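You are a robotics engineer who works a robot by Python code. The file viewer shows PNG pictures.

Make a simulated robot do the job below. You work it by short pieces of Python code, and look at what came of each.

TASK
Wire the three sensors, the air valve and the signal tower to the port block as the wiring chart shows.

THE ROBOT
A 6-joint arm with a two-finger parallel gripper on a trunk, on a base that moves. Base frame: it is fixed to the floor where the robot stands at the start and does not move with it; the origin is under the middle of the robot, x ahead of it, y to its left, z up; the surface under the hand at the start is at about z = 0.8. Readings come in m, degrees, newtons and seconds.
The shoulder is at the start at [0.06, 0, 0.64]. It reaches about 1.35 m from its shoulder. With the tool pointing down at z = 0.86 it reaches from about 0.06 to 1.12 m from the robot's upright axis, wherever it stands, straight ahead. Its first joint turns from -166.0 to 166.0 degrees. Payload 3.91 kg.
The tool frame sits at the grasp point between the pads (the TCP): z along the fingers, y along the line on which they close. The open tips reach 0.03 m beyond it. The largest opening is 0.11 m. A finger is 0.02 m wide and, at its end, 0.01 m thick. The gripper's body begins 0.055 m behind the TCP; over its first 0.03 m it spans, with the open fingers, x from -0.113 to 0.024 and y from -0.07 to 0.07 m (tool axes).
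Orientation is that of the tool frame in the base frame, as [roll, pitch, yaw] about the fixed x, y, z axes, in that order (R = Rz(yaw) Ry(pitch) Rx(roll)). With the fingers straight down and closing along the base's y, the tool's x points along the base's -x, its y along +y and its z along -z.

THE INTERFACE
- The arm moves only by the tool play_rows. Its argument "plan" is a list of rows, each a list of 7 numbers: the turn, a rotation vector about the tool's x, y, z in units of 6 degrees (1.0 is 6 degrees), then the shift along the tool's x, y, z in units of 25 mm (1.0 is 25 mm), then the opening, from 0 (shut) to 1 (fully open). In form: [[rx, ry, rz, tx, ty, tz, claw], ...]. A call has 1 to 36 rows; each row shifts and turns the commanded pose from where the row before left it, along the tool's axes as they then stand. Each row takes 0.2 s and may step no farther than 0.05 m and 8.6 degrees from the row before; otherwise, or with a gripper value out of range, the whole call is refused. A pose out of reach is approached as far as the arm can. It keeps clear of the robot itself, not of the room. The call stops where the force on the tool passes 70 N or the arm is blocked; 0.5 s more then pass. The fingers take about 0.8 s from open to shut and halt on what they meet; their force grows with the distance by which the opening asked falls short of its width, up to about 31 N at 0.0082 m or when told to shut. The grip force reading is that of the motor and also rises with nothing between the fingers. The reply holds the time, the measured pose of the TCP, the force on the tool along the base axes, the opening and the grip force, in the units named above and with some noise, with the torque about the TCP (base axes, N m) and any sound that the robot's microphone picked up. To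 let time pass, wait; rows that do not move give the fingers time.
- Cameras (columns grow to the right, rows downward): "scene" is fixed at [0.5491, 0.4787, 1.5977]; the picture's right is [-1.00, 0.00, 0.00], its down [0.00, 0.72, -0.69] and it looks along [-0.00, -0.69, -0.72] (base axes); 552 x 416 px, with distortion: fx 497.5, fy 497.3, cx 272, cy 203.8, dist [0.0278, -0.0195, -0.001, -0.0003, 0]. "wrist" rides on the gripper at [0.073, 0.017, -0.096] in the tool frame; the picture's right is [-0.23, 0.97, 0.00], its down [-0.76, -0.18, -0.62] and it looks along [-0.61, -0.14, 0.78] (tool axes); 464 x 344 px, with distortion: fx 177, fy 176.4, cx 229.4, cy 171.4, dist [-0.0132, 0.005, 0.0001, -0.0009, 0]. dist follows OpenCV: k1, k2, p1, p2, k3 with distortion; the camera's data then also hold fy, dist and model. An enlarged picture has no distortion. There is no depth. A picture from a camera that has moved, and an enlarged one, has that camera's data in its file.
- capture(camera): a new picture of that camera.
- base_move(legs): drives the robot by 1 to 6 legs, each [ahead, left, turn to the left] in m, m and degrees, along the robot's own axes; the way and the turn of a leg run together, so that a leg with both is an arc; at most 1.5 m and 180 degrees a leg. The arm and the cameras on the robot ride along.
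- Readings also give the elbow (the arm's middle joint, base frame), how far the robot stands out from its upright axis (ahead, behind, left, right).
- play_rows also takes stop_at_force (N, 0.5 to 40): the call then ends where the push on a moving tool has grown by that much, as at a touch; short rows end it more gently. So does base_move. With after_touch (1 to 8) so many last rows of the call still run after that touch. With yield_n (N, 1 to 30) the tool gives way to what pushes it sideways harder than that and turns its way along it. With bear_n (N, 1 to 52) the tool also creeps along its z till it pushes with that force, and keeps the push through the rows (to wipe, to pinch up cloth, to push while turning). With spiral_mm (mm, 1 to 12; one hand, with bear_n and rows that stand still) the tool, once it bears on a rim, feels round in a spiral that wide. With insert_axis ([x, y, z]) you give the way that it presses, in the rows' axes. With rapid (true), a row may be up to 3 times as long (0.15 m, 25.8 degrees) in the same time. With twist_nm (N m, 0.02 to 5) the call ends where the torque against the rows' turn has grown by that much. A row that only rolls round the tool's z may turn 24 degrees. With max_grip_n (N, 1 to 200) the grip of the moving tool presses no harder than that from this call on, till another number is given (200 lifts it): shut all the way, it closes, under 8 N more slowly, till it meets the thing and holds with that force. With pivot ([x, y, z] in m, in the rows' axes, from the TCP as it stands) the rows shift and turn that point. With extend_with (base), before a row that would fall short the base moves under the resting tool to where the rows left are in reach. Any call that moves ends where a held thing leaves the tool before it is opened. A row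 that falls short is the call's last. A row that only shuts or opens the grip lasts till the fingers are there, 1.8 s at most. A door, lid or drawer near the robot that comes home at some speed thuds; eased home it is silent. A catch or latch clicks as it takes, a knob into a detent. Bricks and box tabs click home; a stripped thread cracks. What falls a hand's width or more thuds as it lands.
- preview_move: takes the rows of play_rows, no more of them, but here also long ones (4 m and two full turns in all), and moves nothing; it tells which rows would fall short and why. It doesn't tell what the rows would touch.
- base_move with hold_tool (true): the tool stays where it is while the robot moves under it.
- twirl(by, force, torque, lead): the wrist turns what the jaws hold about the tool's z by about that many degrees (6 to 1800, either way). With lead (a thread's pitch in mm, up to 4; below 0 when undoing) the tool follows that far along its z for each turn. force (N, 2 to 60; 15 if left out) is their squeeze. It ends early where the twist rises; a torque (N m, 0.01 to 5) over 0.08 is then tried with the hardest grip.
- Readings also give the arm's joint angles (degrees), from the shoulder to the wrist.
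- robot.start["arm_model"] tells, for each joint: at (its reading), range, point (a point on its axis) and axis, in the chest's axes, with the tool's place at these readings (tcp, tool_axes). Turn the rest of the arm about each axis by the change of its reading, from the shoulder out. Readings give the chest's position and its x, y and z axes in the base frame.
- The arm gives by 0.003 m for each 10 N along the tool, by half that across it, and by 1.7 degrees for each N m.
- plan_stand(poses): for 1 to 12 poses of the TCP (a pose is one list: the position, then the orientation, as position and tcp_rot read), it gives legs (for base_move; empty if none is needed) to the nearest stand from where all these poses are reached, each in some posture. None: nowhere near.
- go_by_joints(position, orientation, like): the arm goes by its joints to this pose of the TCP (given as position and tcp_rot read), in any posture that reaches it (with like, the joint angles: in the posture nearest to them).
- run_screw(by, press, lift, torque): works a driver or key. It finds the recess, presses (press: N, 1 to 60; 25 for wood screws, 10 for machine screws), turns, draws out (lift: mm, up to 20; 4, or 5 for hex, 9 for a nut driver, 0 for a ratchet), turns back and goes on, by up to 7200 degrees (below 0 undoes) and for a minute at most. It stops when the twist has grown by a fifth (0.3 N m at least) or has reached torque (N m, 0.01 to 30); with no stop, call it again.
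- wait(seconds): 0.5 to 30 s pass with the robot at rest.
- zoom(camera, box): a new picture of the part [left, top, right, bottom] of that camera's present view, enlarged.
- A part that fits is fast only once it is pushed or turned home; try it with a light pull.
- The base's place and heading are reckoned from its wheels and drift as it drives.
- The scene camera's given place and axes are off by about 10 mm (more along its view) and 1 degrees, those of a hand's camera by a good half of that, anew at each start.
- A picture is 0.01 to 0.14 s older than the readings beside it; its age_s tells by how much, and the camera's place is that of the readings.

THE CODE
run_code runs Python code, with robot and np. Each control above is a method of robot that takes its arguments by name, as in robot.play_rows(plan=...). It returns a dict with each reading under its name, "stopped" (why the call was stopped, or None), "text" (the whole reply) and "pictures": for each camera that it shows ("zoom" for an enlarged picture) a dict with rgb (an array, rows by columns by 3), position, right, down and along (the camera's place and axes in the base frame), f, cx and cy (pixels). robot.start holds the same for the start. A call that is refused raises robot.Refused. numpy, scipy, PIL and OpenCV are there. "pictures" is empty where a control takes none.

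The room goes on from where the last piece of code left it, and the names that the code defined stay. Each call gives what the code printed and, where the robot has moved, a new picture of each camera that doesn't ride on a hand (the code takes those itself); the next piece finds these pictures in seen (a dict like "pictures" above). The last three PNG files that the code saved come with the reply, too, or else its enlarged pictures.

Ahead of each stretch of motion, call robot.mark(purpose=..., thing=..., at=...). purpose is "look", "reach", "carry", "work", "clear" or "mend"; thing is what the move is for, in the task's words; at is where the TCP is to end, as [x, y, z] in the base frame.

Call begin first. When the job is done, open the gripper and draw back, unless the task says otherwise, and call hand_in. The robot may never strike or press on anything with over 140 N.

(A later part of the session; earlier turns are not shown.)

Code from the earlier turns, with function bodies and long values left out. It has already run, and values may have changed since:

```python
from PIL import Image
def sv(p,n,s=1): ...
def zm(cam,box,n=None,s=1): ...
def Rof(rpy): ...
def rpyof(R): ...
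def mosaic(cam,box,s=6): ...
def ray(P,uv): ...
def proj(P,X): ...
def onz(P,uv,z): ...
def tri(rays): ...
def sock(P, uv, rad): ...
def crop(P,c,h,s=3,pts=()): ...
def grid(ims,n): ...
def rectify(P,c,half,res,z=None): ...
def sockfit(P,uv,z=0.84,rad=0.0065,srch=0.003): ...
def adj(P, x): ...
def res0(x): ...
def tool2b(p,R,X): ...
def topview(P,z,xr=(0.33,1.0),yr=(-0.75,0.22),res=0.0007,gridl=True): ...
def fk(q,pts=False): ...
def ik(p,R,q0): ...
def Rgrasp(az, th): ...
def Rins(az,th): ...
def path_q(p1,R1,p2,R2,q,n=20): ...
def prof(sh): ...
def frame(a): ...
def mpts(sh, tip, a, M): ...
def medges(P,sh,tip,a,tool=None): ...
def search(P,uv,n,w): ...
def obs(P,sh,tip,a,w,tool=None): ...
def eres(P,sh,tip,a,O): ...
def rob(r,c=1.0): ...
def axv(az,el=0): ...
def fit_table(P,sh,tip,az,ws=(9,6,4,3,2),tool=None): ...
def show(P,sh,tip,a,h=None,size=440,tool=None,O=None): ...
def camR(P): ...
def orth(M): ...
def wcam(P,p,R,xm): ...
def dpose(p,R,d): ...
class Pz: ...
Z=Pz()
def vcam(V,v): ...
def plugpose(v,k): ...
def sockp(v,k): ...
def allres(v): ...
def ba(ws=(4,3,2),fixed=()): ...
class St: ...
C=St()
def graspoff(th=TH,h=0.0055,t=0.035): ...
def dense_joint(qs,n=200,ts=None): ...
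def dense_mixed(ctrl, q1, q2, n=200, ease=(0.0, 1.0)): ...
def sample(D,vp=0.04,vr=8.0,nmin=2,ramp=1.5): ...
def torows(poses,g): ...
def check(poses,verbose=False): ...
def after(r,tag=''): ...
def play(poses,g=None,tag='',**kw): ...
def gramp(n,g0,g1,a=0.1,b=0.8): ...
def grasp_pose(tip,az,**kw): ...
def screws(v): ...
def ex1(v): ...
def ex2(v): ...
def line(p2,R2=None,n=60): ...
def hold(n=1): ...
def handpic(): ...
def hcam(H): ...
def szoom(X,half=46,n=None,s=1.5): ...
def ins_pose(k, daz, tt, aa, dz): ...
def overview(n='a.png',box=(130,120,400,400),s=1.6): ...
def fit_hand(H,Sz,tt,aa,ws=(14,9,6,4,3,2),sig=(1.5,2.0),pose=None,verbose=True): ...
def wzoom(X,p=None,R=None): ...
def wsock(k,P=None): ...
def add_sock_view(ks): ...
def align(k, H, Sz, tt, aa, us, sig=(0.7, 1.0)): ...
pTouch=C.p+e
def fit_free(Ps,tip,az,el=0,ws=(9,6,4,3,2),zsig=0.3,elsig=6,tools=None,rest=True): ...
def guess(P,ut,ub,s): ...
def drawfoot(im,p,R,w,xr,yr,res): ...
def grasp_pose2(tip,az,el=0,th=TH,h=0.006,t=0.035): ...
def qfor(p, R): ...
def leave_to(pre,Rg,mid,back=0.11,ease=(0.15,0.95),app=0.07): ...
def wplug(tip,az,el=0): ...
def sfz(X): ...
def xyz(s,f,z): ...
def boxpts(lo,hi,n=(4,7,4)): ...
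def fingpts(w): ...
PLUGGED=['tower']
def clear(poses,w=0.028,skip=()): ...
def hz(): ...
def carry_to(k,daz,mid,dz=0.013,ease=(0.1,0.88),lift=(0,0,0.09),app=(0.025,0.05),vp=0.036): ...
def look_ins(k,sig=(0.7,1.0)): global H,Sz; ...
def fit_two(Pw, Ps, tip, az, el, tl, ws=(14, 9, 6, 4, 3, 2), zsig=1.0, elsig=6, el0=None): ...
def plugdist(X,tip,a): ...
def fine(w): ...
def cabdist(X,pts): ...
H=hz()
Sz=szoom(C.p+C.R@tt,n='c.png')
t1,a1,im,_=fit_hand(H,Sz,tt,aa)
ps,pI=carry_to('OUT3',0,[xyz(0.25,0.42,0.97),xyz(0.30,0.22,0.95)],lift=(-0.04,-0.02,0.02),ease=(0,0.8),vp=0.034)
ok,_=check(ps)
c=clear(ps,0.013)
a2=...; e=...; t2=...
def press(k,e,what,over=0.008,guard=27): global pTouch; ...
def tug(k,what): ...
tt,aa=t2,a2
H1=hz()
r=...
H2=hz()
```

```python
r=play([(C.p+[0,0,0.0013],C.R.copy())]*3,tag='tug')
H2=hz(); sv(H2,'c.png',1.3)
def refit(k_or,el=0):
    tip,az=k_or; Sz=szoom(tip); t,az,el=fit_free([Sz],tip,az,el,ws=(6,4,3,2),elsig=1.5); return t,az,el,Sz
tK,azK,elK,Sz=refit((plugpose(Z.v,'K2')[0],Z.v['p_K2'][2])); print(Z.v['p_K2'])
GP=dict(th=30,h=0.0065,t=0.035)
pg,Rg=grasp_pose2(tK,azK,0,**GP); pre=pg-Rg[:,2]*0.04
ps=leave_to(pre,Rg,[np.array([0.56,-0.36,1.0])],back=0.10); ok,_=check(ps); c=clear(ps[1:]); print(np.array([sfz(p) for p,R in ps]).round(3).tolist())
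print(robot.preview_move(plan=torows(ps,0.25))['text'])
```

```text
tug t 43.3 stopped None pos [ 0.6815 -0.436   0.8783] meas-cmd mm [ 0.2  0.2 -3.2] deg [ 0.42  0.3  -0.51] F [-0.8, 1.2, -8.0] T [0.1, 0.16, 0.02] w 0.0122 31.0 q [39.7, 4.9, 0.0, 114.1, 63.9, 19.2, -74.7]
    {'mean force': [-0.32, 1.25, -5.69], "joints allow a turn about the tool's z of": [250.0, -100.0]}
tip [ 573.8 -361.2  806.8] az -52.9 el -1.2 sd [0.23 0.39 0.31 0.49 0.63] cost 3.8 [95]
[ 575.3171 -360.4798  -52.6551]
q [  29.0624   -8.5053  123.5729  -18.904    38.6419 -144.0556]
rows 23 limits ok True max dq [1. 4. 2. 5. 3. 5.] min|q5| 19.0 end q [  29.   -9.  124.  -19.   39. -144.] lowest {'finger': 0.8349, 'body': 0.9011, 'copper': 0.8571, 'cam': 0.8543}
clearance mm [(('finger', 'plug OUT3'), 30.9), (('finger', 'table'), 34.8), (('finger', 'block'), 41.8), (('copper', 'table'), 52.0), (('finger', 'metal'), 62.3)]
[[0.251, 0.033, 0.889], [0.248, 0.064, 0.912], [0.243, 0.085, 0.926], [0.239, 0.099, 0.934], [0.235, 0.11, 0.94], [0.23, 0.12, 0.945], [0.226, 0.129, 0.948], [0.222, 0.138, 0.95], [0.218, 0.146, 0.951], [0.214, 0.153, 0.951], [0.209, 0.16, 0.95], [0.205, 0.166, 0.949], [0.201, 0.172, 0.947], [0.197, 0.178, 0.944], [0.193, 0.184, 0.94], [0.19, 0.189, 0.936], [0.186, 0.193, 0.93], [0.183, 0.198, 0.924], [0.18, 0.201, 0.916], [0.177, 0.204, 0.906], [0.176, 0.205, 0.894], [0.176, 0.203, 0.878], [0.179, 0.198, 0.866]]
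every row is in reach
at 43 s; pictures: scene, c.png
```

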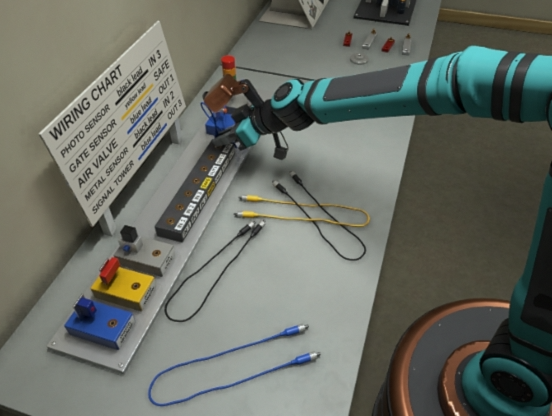

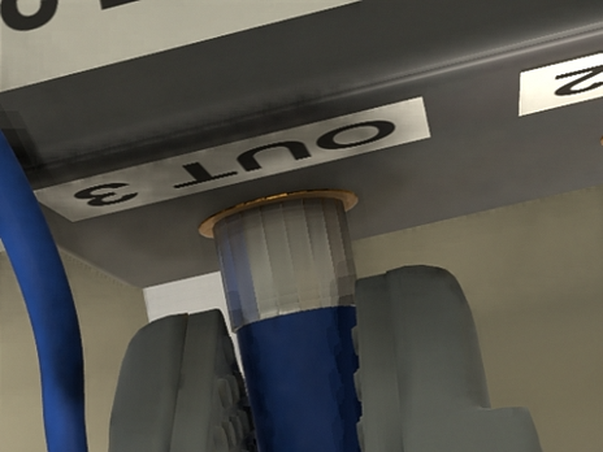

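```python
def release_and_go(ps,what,nxt,pg,g=0.25):
    robot.mark(purpose='clear',thing=what,at=C.p.tolist())
    r=play(hold(),0.25,tag='open')
    robot.mark(purpose='reach',thing=nxt,at=pg.tolist())
    return play(ps,gramp(len(ps),0.25,g,0.3,0.7),tag='pre')
r=release_and_go(ps,'plug in port OUT 3','first plug of the black lead for the metal sensor',pg)
overview(box=(170,60,420,300),s=2)
def look_grasp(tip,az,el,scene=True,**kw):
    Pw=wplug(tip,az,el); Sz=szoom(tip) if scene else None; tl=(C.p,C.R,C.g*0.11)
    t,az,el,im=fit_two(Pw,Sz,tip,az,el,tl,**kw); Image.fromarray(im).save('b.png'); return t,az,el
tK,azK,elK=look_grasp(tK,azK,0,scene=False,elsig=1,zsig=0.5)
sv(robot.capture(camera='wrist')['pictures']['wrist'],'c.png',2)
```

```text
open t 45.1 stopped None pos [ 0.6794 -0.4356  0.8794] meas-cmd mm [-1.9  0.6 -2.1] deg [ 0.46  0.4  -0.41] F [0.6, 0.6, -0.3] T [0.01, -0.02, 0.0] w 0.0275 0.0 q [39.7, 4.9, 0.0, 114.0, 63.0, 19.3, -73.7]
    {'mean force': [0.17, 0.02, -0.34], "joints allow a turn about the tool's z of": [250.0, -90.0]}
pre t 50.2 stopped None pos [ 0.5355 -0.3103  0.8655] meas-cmd mm [-1.3  2.  -0.4] deg [ 0.05 -0.07 -0.32] F [0.2, -0.6, -0.4] T [0.03, -0.02, 0.01] w 0.0275 0.0 q [29.0, -8.8, 0.0, 123.6, -19.2, 39.0, -143.5]
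    {"joints allow a turn about the tool's z of": [310.0, -30.0]}
tip [ 574.9 -361.1  805.7] az -52.5 el -0.1 shift [0. 0. 1.] sd [0.13 0.1  0.58 0.18 0.74] cost 10.4 100 0
at 50 s; pictures: scene, a.png, b.png, c.png
```

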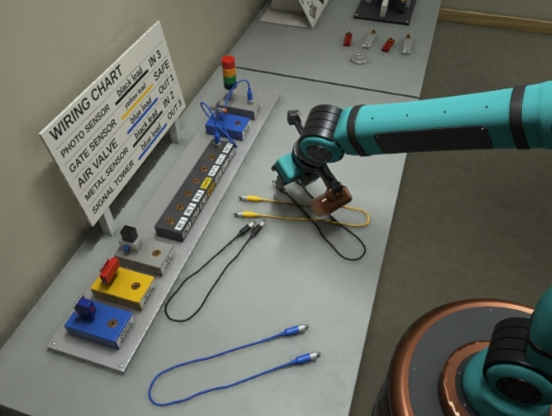

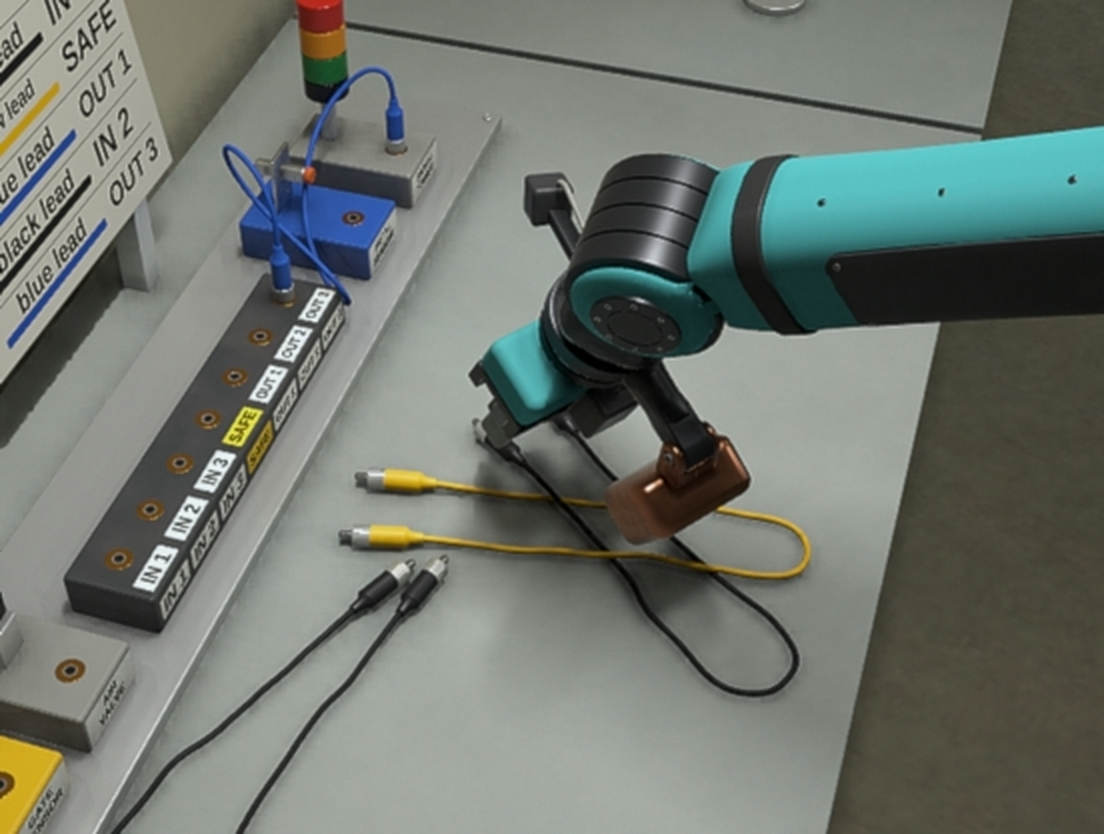

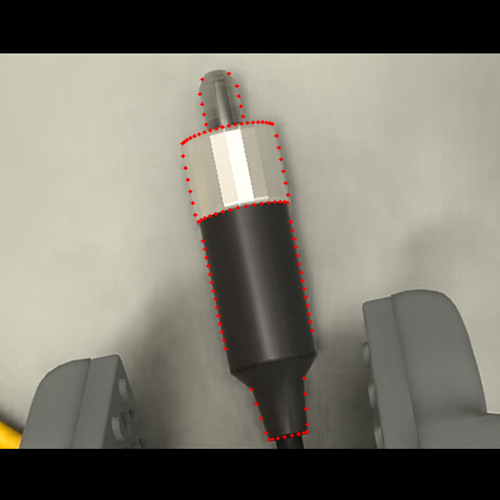

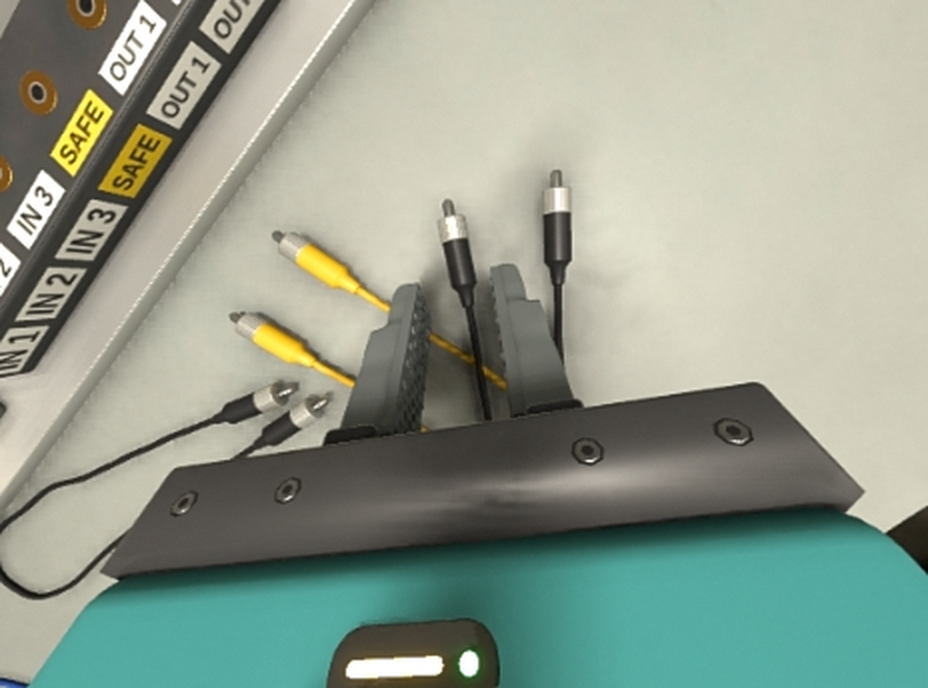

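```python
def do_grasp(tip,az,el,scene=True):
    global tt,aa,H,Sz
    pg,Rg=grasp_pose2(tip,az,el,**GP); ps=sample(line(pg,Rg),vp=0.015); check(ps); c=clear(ps)
    assert c>-0.0015
    r=play(ps,tag='down',stop_at_force=5)
    if r['stopped']: return False
    r=play(hold(),0.0,tag='shut'); tt,aa=graspoff(**GP)
    H=hz(); Sz=szoom(tip) if scene else None; tt,aa,im,_=fit_hand(H,Sz,tt,aa); Image.fromarray(im).save('b.png')
    u=np.array([aa[2],0,-aa[0]]); d=tt-[-0.01,0,0.03]; print('h',round(d@u*1e3,1),'t',round(d@aa*1e3,1))
    return 0.0115<r['gripper_width']<0.0135 and d@u>0.004
tK[2]=0.8062
okg=do_grasp(tK,azK,0,scene=False); print(okg)
if okg:
    ps,pI=carry_to('metal',0,[np.array([0.53,-0.50,0.95]),np.array([0.52,-0.58,0.96])],lift=(0.012,-0.03,0.06),ease=(0.12,0.88)); ok,_=check(ps); c=clear(ps[1:],0.013)
    print(np.array([sfz(p+R@tt) for p,R in ps]).round(3).tolist())
    robot.mark(purpose='carry',thing='black lead to the metal sensor',at=pI.tolist())
    if ok and c>0.003:
        r=play(ps,tag='to metal'); overview(box=(170,60,420,300),s=2)
        if not r['stopped']: t2,a2,e=look_ins('metal')
```

```text
rows 5 limits ok True max dq [0. 1. 0. 0. 1. 0.] min|q5| 34.0 end q [  30.   -5.  124.  -20.   34. -144.] lowest {'finger': 0.7997, 'body': 0.8663, 'copper': 0.8218, 'cam': 0.9275}
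clearance mm [(('finger', 'table'), -0.4), (('copper', 'table'), 16.8), (('body', 'table'), 66.2), (('finger', 'board'), 79.0), (('wrist', 'table'), 103.3)]
down t 53.1 stopped None pos [ 0.5493 -0.3279  0.8316] meas-cmd mm [-0.4  0.4  0.9] deg [ 0.13 -0.01 -0.36] F [0.4, 0.5, 3.1] T [0.05, -0.02, -0.04] w 0.0278 0.5 q [30.0, -5.6, 0.0, 124.5, -19.9, 34.6, -143.3]
    {"joints allow a turn about the tool's z of": [310.0, -30.0]}
shut t 53.7 stopped None pos [ 0.5473 -0.327   0.8312] meas-cmd mm [-2.4  1.3  0.5] deg [ 0.13 -0.01 -0.36] F [0.1, 0.9, 3.8] T [-0.04, -0.05, 0.0] w 0.0121 30.5 q [30.1, -5.6, 0.0, 124.5, -19.8, 34.6, -143.4]
    {'mean force': [0.02, 1.06, 3.2], "joints allow a turn about the tool's z of": [310.0, -30.0]}
in hand: tip [23.57  0.12 42.49] tilt 31.21 side 0.35 x [ 0.33 -0.07  0.08  0.02 -1.26  0.    0.    0.  ] sd [0.31 0.15 0.77 0.53 0.89 0.8  0.8  0.8 ] n 45 0 cost 3.5
h 6.7 t 35.2
True
q [ 48.8903   7.0548 111.0026  75.7078  26.4321 -91.3653]
rows 24 limits ok True max dq [3. 2. 3. 6. 3. 5.] min|q5| 26.0 end q [ 49.   7. 111.  76.  26. -91.] lowest {'finger': 0.8094, 'body': 0.876, 'copper': 0.8315, 'cam': 0.8558}
clearance mm [(('finger', 'metalhead'), 22.2), (('finger', 'metal'), 30.9), (('finger', 'table'), 33.8), (('finger', 'tower'), 50.9), (('copper', 'table'), 51.0)]
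[[0.219, 0.144, 0.815], [0.242, 0.135, 0.84], [0.265, 0.131, 0.856], [0.285, 0.128, 0.867], [0.302, 0.126, 0.875], [0.317, 0.123, 0.881], [0.33, 0.121, 0.886], [0.342, 0.119, 0.891], [0.353, 0.117, 0.894], [0.362, 0.114, 0.897], [0.369, 0.111, 0.899], [0.375, 0.108, 0.9], [0.38, 0.104, 0.901], [0.384, 0.1, 0.902], [0.386, 0.095, 0.902], [0.387, 0.09, 0.902], [0.387, 0.084, 0.901], [0.385, 0.077, 0.9], [0.382, 0.069, 0.898], [0.378, 0.06, 0.896], [0.371, 0.05, 0.892], [0.363, 0.037, 0.886], [0.352, 0.018, 0.868], [0.351, 0.012, 0.858]]
to metal t 59.7 stopped None pos [ 0.6364 -0.526   0.8991] meas-cmd mm [-0.9  0.2 -1. ] deg [-0.13  0.14 -0.16] F [0.0, 0.9, -0.5] T [-0.01, 0.03, -0.01] w 0.0121 31.2 q [49.0, 6.7, 0.0, 111.3, 75.7, 26.4, -91.5]
    {"joints allow a turn about the tool's z of": [260.0, -80.0]}
socket in wrist [9.9 6.2] 0.28
tip in hand [23.75 -0.14 42.01] tilt 31.52 axis in base (deg off) [ 0.04 -0.86] x [ 0.27  0.16 -0.63  0.86 -0.06 -1.11 -0.53 -0.79 -0.16] n 46 20 cost 8.0
socket - tip mm [  1.66   0.74 -12.21] sd [0.41 0.24 0.15]
at 60 s; pictures: scene, a.png, c.png, b.png
```

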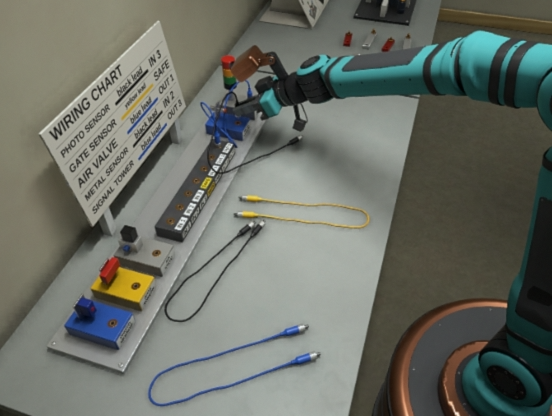

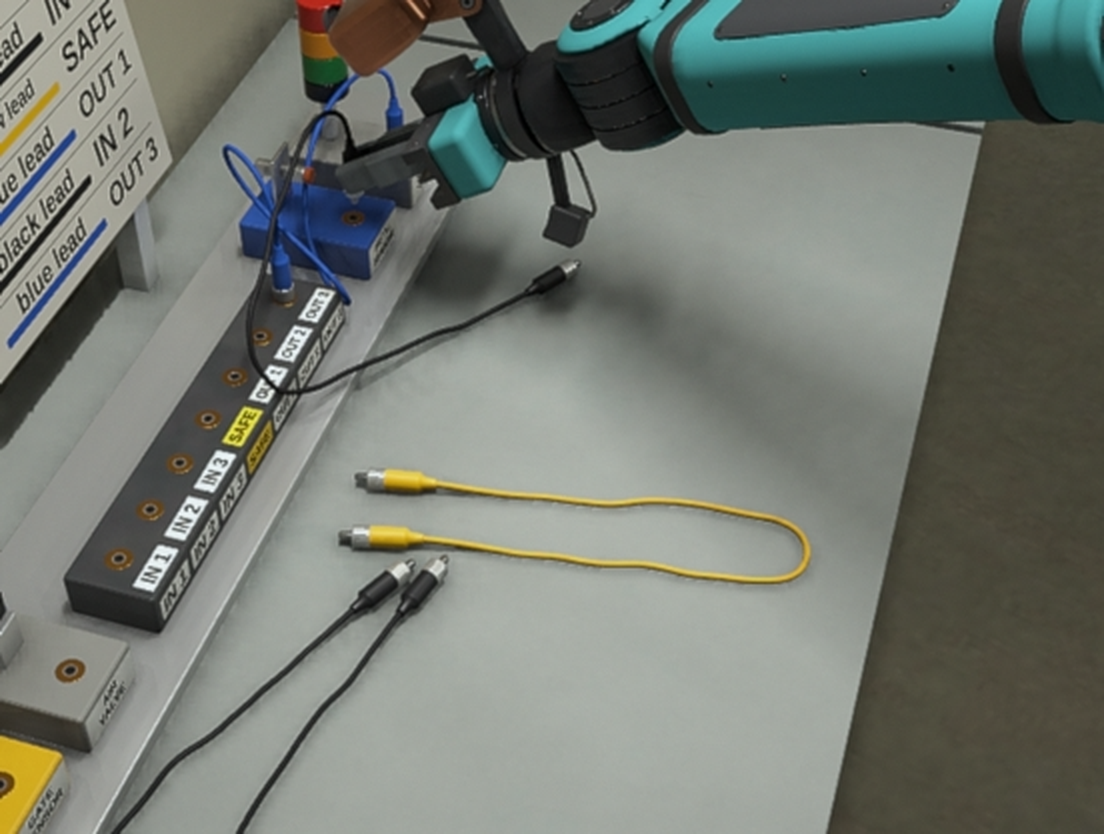

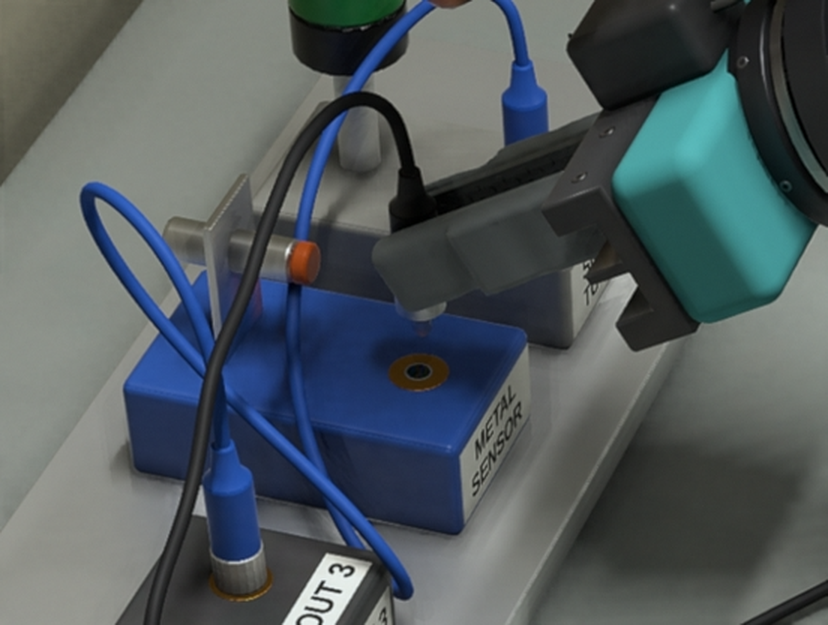

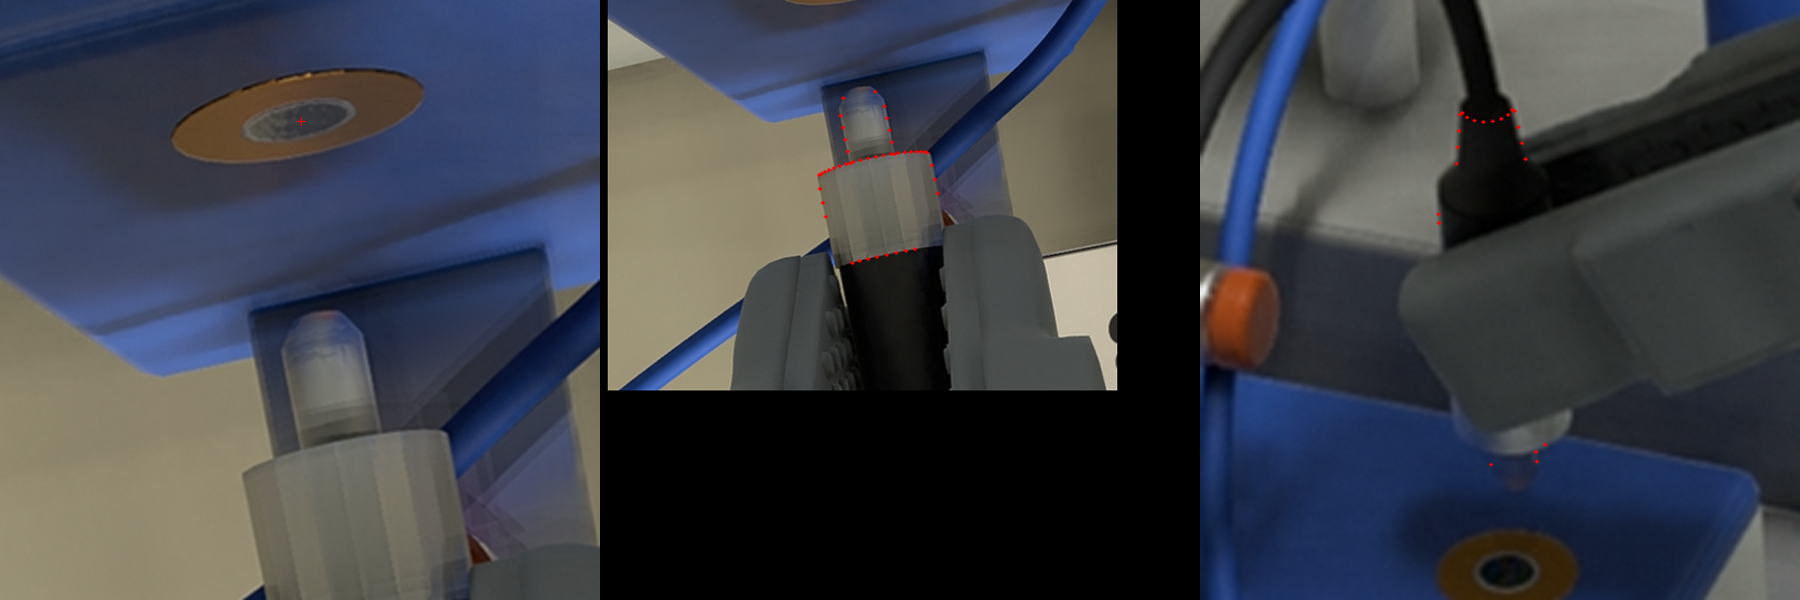

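```python
def tug(k,what):
    R=C.R.copy(); p=pTouch-[0,0,0.0096]
    ps=[((C.p+p)/2+[0,0,0.002],R)]+[(p+[0,0,0.0024],R)]*3
    robot.mark(purpose='work',thing=f'light pull on the {what} plug in {k}',at=ps[-1][0].tolist())
    r=play(ps,tag='tug'); print('depth',((pTouch-np.array(r['position']))*1e3).round(1)); return r
def seat(k,name,what):
    global tt,aa
    tt,aa=t2,a2
    r=press(name,e,what); H1=hz(); done=False
    if 'snap' in str(r.get('heard')) and not r['stopped']:
        r=tug(name,what); PLUGGED.append(k); done=True
    H2=hz(); Image.fromarray(np.hstack([H1['rgb'],H2['rgb']])).resize((1392,516)).save('a.png'); return done
print(seat('metal','the metal sensor socket','black lead'))
S2=szoom(np.array([0.53,-0.54,0.807]),n='b.png',s=2)
sv(robot.capture(camera='wrist')['pictures']['wrist'],'c.png',2)
```

```text
press t 61.7 stopped None pos [ 0.6367 -0.5255  0.8769] meas-cmd mm [-2.2 -0.   6.6] deg [-0.37 -0.63 -0.56] F [2.9, -3.2, 14.1] T [-0.15, -0.43, -0.07] w 0.0121 31.1 q [48.8, 7.7, 0.0, 112.9, 82.6, 25.5, -98.5]
    {"joints allow a turn about the tool's z of": [270.0, -70.0], 'heard': 'snap'}
depth [ 2.2  0.  11. ]
tug t 62.6 stopped None pos [ 0.6387 -0.526   0.8767] meas-cmd mm [-0.2 -0.5 -4. ] deg [ 0.07  0.6  -0.37] F [1.1, -3.4, -7.0] T [-0.07, 0.07, -0.07] w 0.0121 30.4 q [48.7, 7.5, 0.0, 112.5, 79.1, 25.4, -95.1]
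    {'mean force': [0.84, -3.66, -5.58], "joints allow a turn about the tool's z of": [260.0, -70.0]}
depth [ 0.2  0.5 11.2]
True
at 63 s; pictures: scene, a.png, b.png, c.png
```

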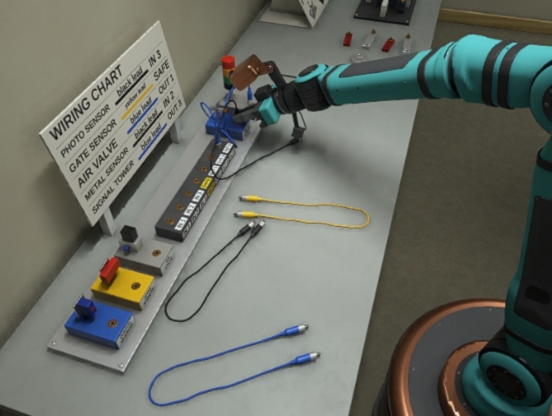

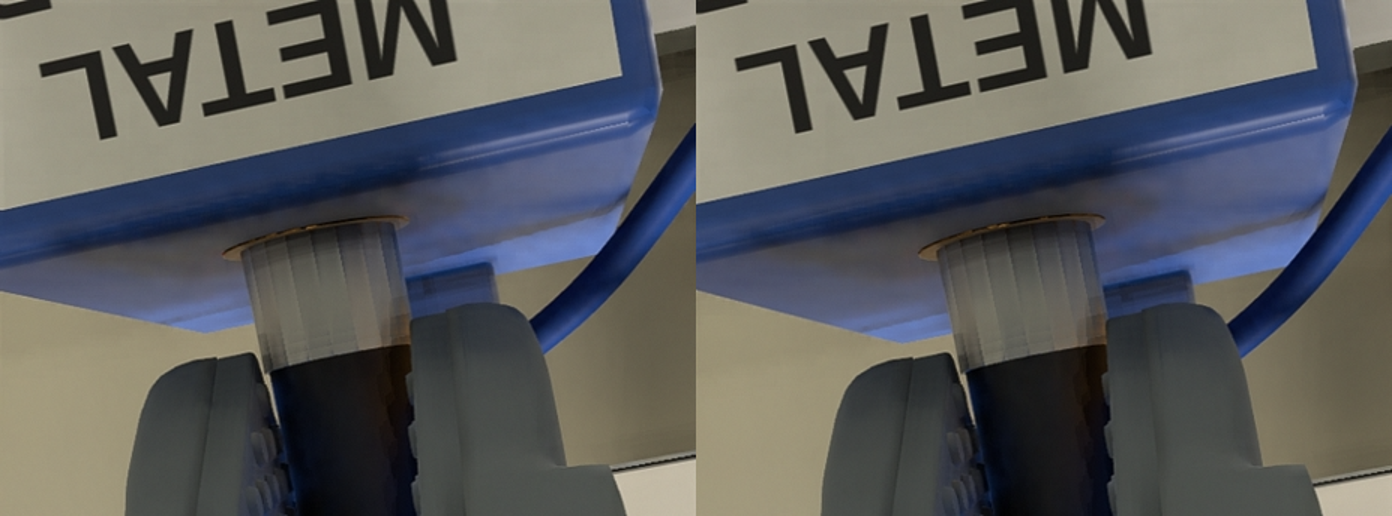

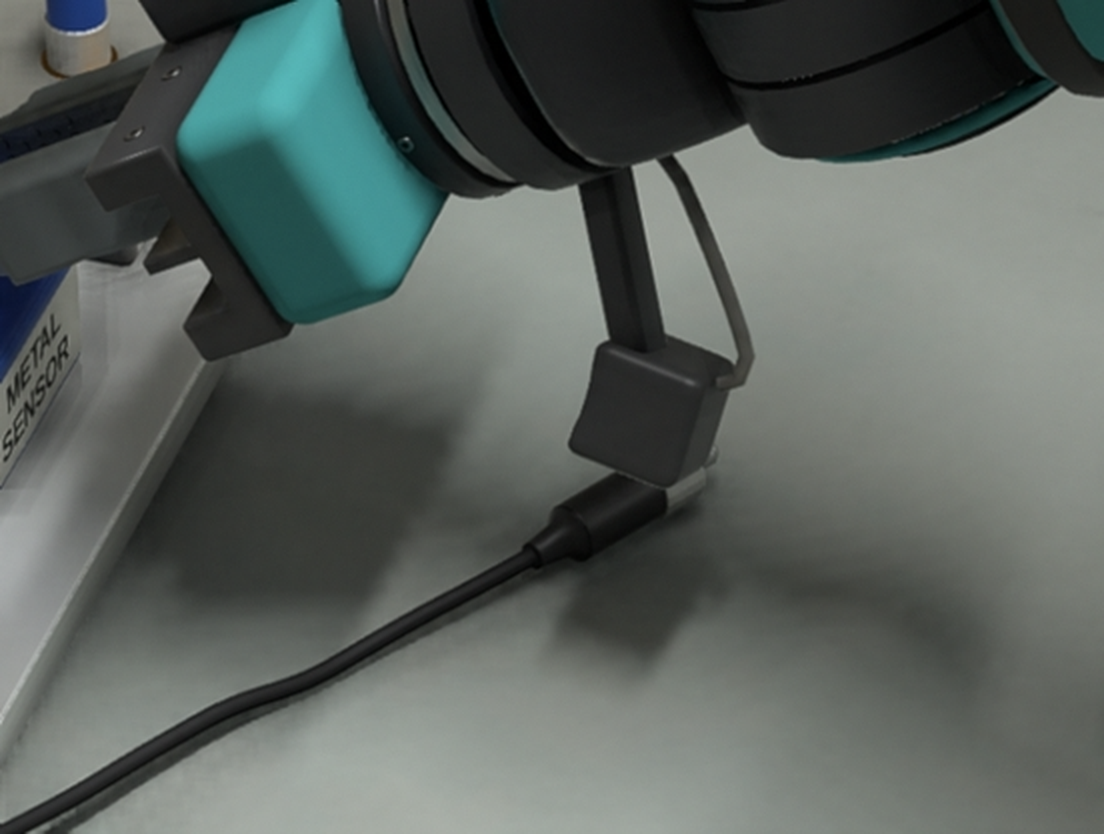

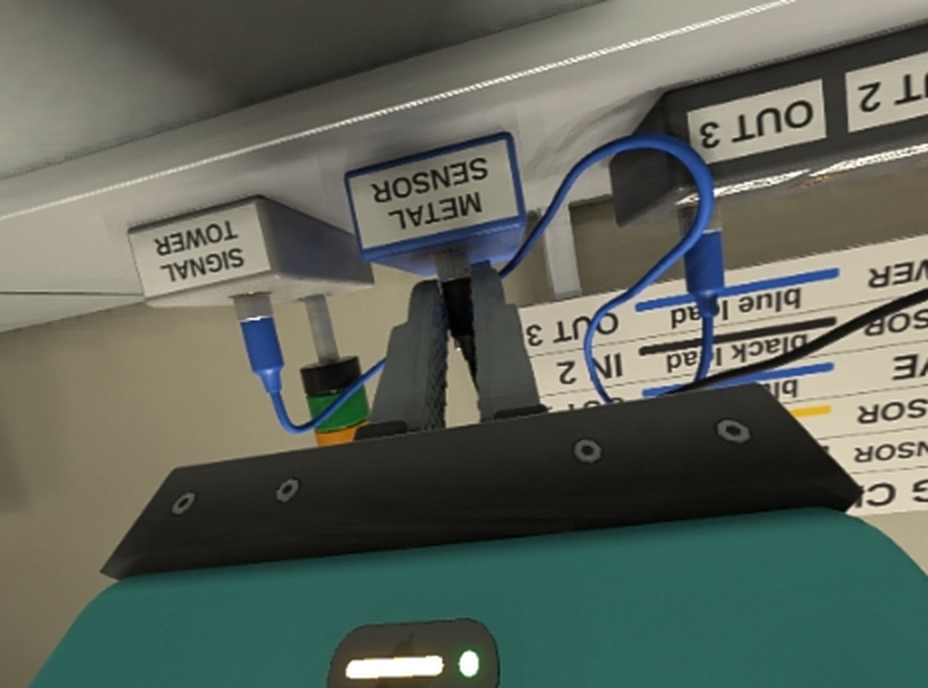

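```python
g=guess(S2,(719,455),(533,555),2); tK,azK,elK=fit_free([S2],*g,elsig=1.5)
Image.fromarray(show(S2,Z.v['sh'],tK,axv(azK,elK),size=500)).save('a.png')
GP=dict(th=30,h=0.006,t=0.035)
pg,Rg=grasp_pose2(tK,azK,0,**GP); pre=pg-Rg[:,2]*0.04; clear([(pg,Rg)])
ps=leave_to(pre,Rg,[np.array([0.53,-0.50,0.98])],back=0.10); ok,_=check(ps); c=clear(ps[1:]); print(np.array([sfz(p) for p,R in ps]).round(3).tolist())
```

```text
tip [ 496.1 -529.1  807. ] az -137.3 el -0.2 sd [0.31 0.56 0.32 0.67 0.76] cost 6.3 [73]
clearance mm [(('finger', 'table'), 0.9), (('copper', 'board'), 6.1), (('copper', 'block'), 7.1), (('copper', 'table'), 18.0), (('copper', 'plug OUT3'), 31.5)]
q [ 36.9383  12.251  100.1378 -30.5007  75.7093 -69.8287]
rows 18 limits ok True max dq [2. 3. 2. 8. 6. 4.] min|q5| 26.0 end q [ 37.  12. 100. -31.  76. -70.] lowest {'finger': 0.8356, 'body': 0.8948, 'copper': 0.8577, 'cam': 0.843}
clearance mm [(('copper', 'block'), 10.7), (('copper', 'plug OUT3'), 30.4), (('finger', 'plug metal'), 30.5), (('finger', 'table'), 35.5), (('copper', 'board'), 40.8)]
[[0.35, 0.045, 0.887], [0.35, 0.076, 0.908], [0.35, 0.095, 0.923], [0.349, 0.106, 0.931], [0.348, 0.113, 0.936], [0.347, 0.119, 0.94], [0.346, 0.123, 0.941], [0.344, 0.126, 0.942], [0.343, 0.128, 0.941], [0.341, 0.13, 0.939], [0.339, 0.131, 0.936], [0.337, 0.132, 0.931], [0.336, 0.132, 0.925], [0.335, 0.133, 0.918], [0.334, 0.133, 0.909], [0.335, 0.134, 0.896], [0.339, 0.137, 0.878], [0.344, 0.14, 0.867]]
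at 63 s; pictures: a.png
```

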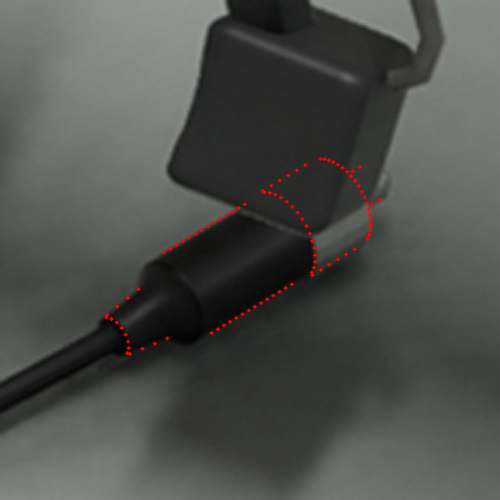

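```python
GP=dict(th=28,h=0.006,t=0.035)
def leave_to2(pre,Rg,mid,appv,back=0.10,ease=(0.15,0.95)):
    q2=qfor(pre,Rg); print('q',q2)
    D=dense_mixed([C.p,C.p-C.R[:,2]*back,*mid,pre+appv,pre],C.q,q2,ease=ease); return sample(D)
pg,Rg=grasp_pose2(tK,azK,0,**GP); pre=pg+[0,0,0.038]; clear([(pg,Rg)])
ps=leave_to2(pre,Rg,[np.array([0.52,-0.50,0.98])],np.array([0,0,0.06])); ok,_=check(ps); c=clear(ps[1:])
if ok and c>0.005:
    r=release_and_go(ps,'plug in the metal sensor socket','second plug of the metal sensor lead',pg)
    overview(box=(170,60,420,300),s=2)
    tK,azK,elK=look_grasp(tK,azK,0,scene=False,elsig=1.5,zsig=0.5)
    sv(robot.capture(camera='wrist')['pictures']['wrist'],'c.png',2)
```

```text
clearance mm [(('finger', 'table'), 0.9), (('copper', 'block'), 8.4), (('copper', 'board'), 10.5), (('copper', 'table'), 22.4), (('copper', 'plug OUT3'), 32.2)]
q [ 39.1718  11.6466 100.1676 -28.8285  74.5379 -72.4872]
rows 17 limits ok True max dq [2. 3. 2. 9. 7. 4.] min|q5| 26.0 end q [ 39.  12. 100. -29.  75. -72.] lowest {'finger': 0.839, 'body': 0.8951, 'copper': 0.8657, 'cam': 0.8432}
clearance mm [(('copper', 'block'), 23.5), (('finger', 'plug metal'), 32.9), (('copper', 'plug OUT3'), 36.5), (('finger', 'table'), 38.9), (('finger', 'metal'), 43.6)]
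open t 64.0 stopped None pos [ 0.6387 -0.5258  0.8762] meas-cmd mm [-0.2 -0.3 -4.5] deg [ 0.1   0.69 -0.37] F [-1.2, 0.5, 0.2] T [0.0, 0.02, 0.0] w 0.0273 0.0 q [48.7, 7.6, 0.0, 112.4, 78.8, 25.3, -94.8]
    {'mean force': [0.1, -0.33, -0.49], "joints allow a turn about the tool's z of": [270.0, -70.0]}
pre t 68.0 stopped None pos [ 0.5247 -0.5011  0.8712] meas-cmd mm [-1.   0.7  1.1] deg [-0.01  0.27 -0.31] F [0.7, 0.3, 1.1] T [-0.01, 0.02, 0.01] w 0.0273 0.1 q [39.2, 11.3, 0.0, 100.2, -28.9, 74.9, -72.3]
    {"joints allow a turn about the tool's z of": [240.0, -100.0]}
tip [ 496.4 -528.3  805.3] az -138.0 el 0.6 shift [-0.   0.   1.3] sd [0.1  0.08 0.82 0.19 0.84] cost 9.0 102 0
at 68 s; pictures: scene, a.png, b.png, c.png
```

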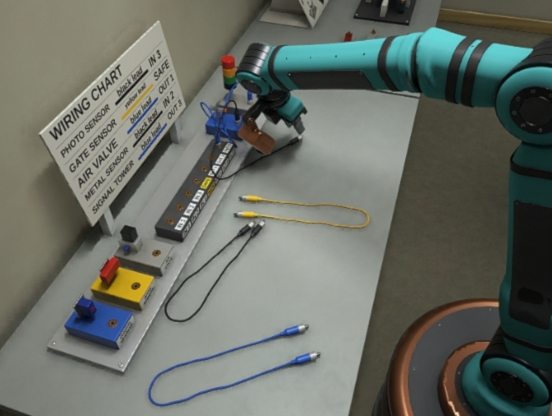

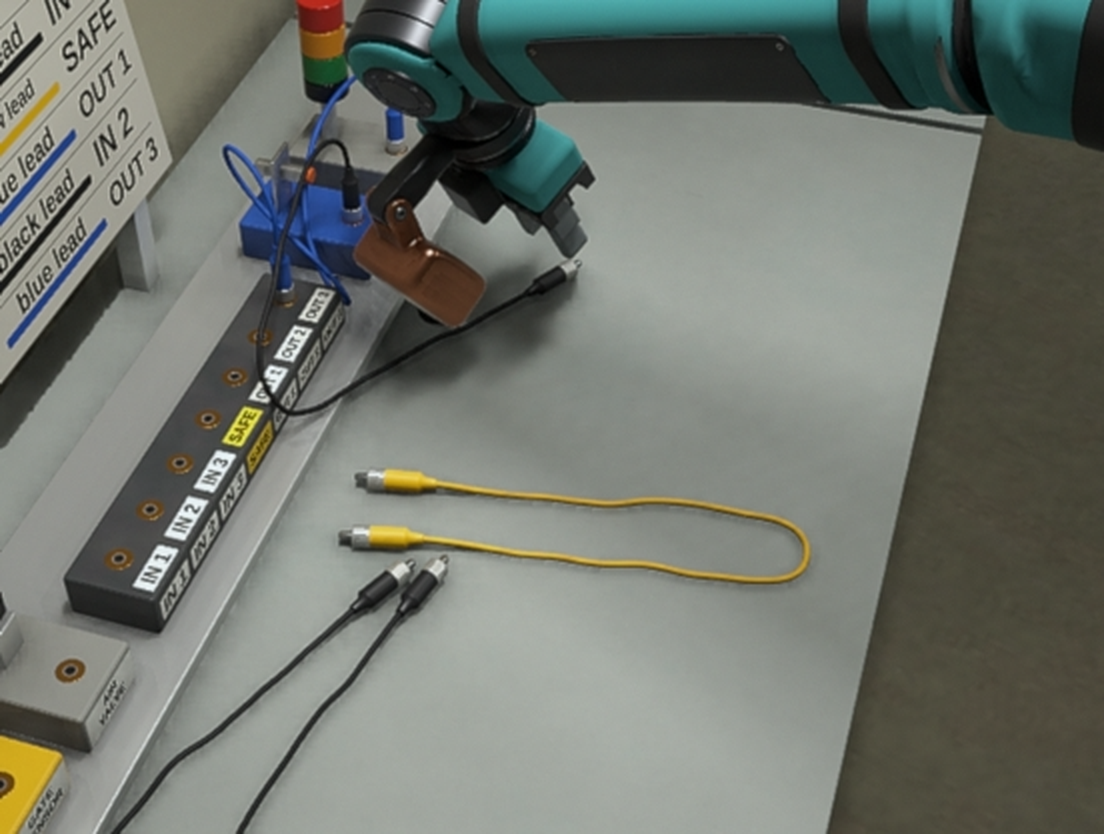

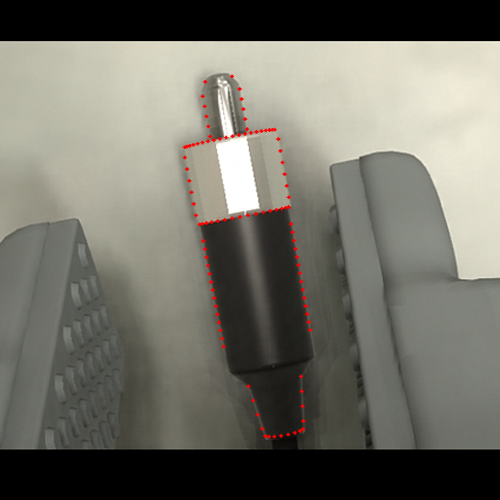

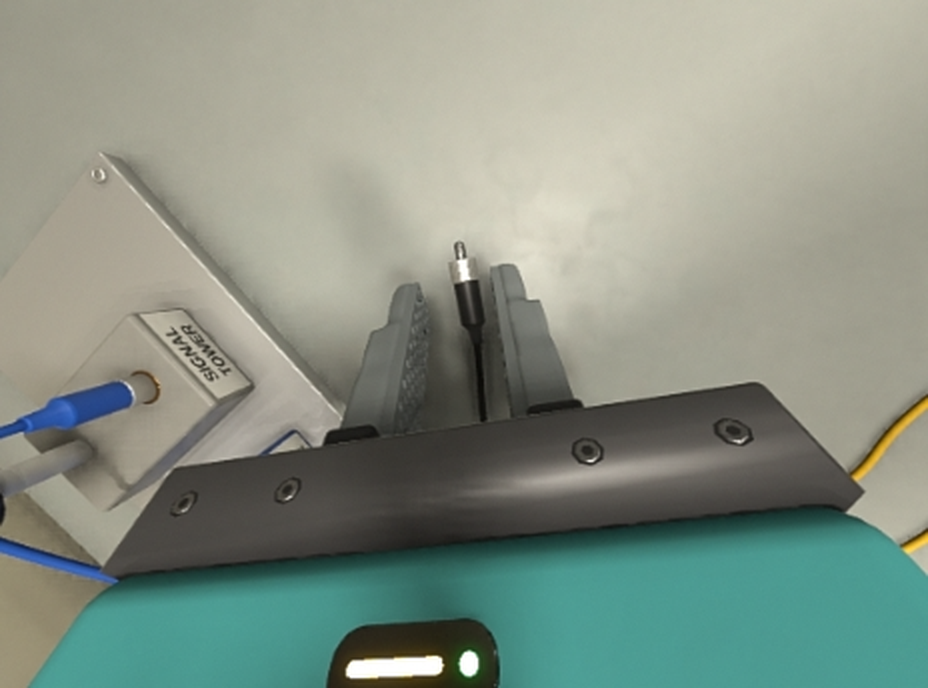

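```python
tK[2]=0.8068
okg=do_grasp(tK,azK,0,scene=True); print(okg)
if okg:
    ps,pI=carry_to('IN2',20,[xyz(0.2,0.2,1.02),xyz(0.02,0.05,1.04)],lift=(0,0,0.10),ease=(0.08,0.72),app=(-0.05,0.07)); ok,_=check(ps); c=clear(ps[1:],0.013)
    print(np.array([sfz(p+R@tt) for p,R in ps]).round(3).tolist())
    print('span',max(np.linalg.norm(p+R@(tt-aa*0.053)-sockp(Z.v,'metal')-[0,0,0.044]) for p,R in ps))
    print(robot.preview_move(plan=torows(ps,0.0))['text'])
```

```text
rows 5 limits ok True max dq [0. 0. 1. 0. 1. 1.] min|q5| 72.0 end q [ 39.  13. 103. -29.  72. -70.] lowest {'finger': 0.8008, 'body': 0.8693, 'copper': 0.8275, 'cam': 0.9284}
clearance mm [(('finger', 'table'), 0.7), (('copper', 'block'), 6.8), (('copper', 'board'), 10.3), (('copper', 'table'), 22.2), (('copper', 'plug OUT3'), 30.2)]
down t 70.1 stopped None pos [ 0.5264 -0.5001  0.833 ] meas-cmd mm [0.1 1.2 1. ] deg [ 0.06  0.33 -0.19] F [0.4, -0.5, -1.2] T [-0.02, -0.01, 0.02] w 0.0273 0.0 q [39.1, 12.6, 0.0, 102.8, -29.3, 71.9, -69.9]
    {"joints allow a turn about the tool's z of": [240.0, -100.0]}
shut t 70.6 stopped None pos [ 0.5251 -0.4991  0.8327] meas-cmd mm [-1.2  2.2  0.7] deg [-0.01  0.4   0.01] F [0.2, -0.5, 0.2] T [-0.03, 0.02, -0.02] w 0.0123 31.2 q [39.1, 12.6, 0.0, 102.8, -29.3, 71.9, -69.9]
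    {'mean force': [0.09, 0.33, -0.01], "joints allow a turn about the tool's z of": [240.0, -100.0]}
in hand: tip [24.22 -0.15 42.12] tilt 28.39 side -0.05 x [ 0.6  -0.12  0.8   0.16 -0.35 -0.51 -0.06  0.09] sd [0.23 0.14 0.56 0.41 0.6  0.29 0.69 0.63] n 46 17 cost 5.0
h 5.6 t 35.9
True
q [  26.4467    1.6481  118.4906   87.0397   24.5014 -100.9158]
rows 19 limits ok True max dq [3. 2. 3. 8. 8. 9.] min|q5| 24.0 end q [  26.    2.  118.   87.   25. -101.] lowest {'finger': 0.8121, 'body': 0.8806, 'copper': 0.8388, 'cam': 0.8493}
clearance mm [(('copper', 'block'), 29.1), (('finger', 'block'), 31.2), (('copper', 'plug OUT3'), 40.9), (('finger', 'table'), 43.9), (('cam', 'table'), 54.8)]
[[0.397, 0.17, 0.818], [0.385, 0.172, 0.849], [0.363, 0.171, 0.871], [0.34, 0.168, 0.886], [0.315, 0.164, 0.898], [0.29, 0.157, 0.908], [0.264, 0.149, 0.917], [0.238, 0.14, 0.925], [0.212, 0.128, 0.933], [0.187, 0.116, 0.939], [0.161, 0.101, 0.945], [0.137, 0.085, 0.949], [0.113, 0.067, 0.952], [0.09, 0.047, 0.952], [0.068, 0.025, 0.946], [0.049, 0.001, 0.93], [0.041, -0.013, 0.901], [0.042, -0.006, 0.868], [0.042, 0.0, 0.858]]
span 0.31728776775739875
every row is in reach
at 71 s; pictures: scene, b.png
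```

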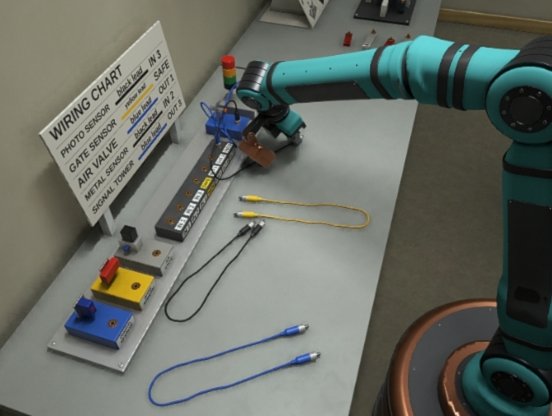

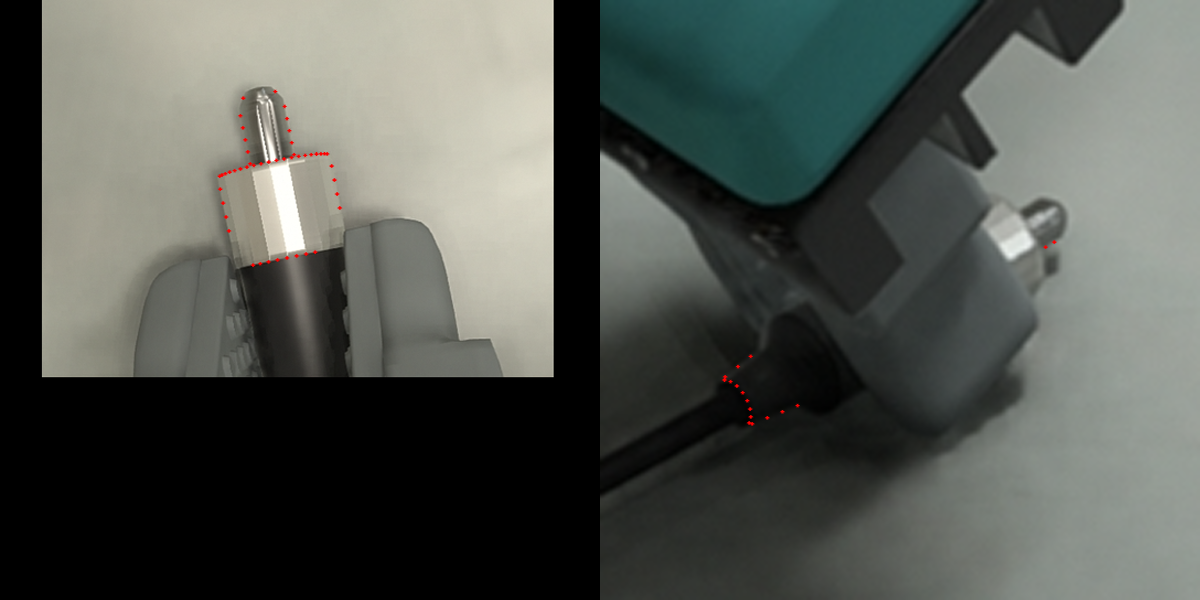

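```python
ps,pI=carry_to('IN2',18,[xyz(0.19,0.19,1.03),xyz(0.04,-0.04,1.09)],lift=(0,0,0.11),ease=(0.08,0.62),app=(-0.05,0.07),vp=0.034); ok,_=check(ps); c=clear(ps[1:],0.013)
print(np.array([sfz(p+R@tt) for p,R in ps]).round(3).tolist())
robot.mark(purpose='carry',thing='black lead of the metal sensor to port IN 2',at=pI.tolist())
if ok and c>0.01:
    r=play(ps,tag='to IN2'); overview(box=(130,60,380,300),s=2)
    if not r['stopped']: t2,a2,e=look_ins('IN2')
```

```text
q [  25.7876    1.3498  118.8259   88.2413   22.2028 -100.7695]
rows 21 limits ok True max dq [3. 2. 3. 8. 7. 9.] min|q5| 22.0 end q [  26.    1.  119.   88.   22. -101.] lowest {'finger': 0.8116, 'body': 0.8801, 'copper': 0.8383, 'cam': 0.8493}
clearance mm [(('copper', 'block'), 25.8), (('finger', 'block'), 31.2), (('copper', 'plug OUT3'), 38.3), (('finger', 'table'), 42.6), (('copper', 'board'), 52.3)]
[[0.397, 0.17, 0.817], [0.388, 0.171, 0.848], [0.369, 0.168, 0.869], [0.35, 0.164, 0.884], [0.329, 0.158, 0.896], [0.309, 0.15, 0.907], [0.287, 0.142, 0.917], [0.266, 0.131, 0.926], [0.244, 0.12, 0.935], [0.222, 0.107, 0.944], [0.2, 0.093, 0.953], [0.178, 0.078, 0.961], [0.156, 0.062, 0.968], [0.133, 0.044, 0.973], [0.109, 0.024, 0.975], [0.084, 0.002, 0.971], [0.062, -0.016, 0.955], [0.048, -0.025, 0.928], [0.043, -0.02, 0.896], [0.042, -0.006, 0.867], [0.042, 0.0, 0.858]]
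to IN2 t 75.4 stopped None pos [ 0.7431 -0.2432  0.8978] meas-cmd mm [ 0.4  0.7 -1.5] deg [-0.05  0.11 -0.4 ] F [-0.5, -0.1, 0.4] T [0.03, -0.02, 0.03] w 0.0123 31.0 q [25.7, 1.0, 0.0, 118.9, 87.5, 21.9, -99.8]
    {"joints allow a turn about the tool's z of": [270.0, -70.0]}
socket in wrist [4.8 4.5] 0.32
tip in hand [24.41 -0.23 41.63] tilt 27.85 axis in base (deg off) [-0.54 -0.57] x [ 0.05  0.22 -0.23  0.39  0.67 -0.23 -0.35 -0.65 -0.07] n 46 21 cost 7.5
socket - tip mm [  0.73   0.47 -12.37] sd [0.43 0.16 0.15]
at 75 s; pictures: scene, a.png, c.png, b.png
```

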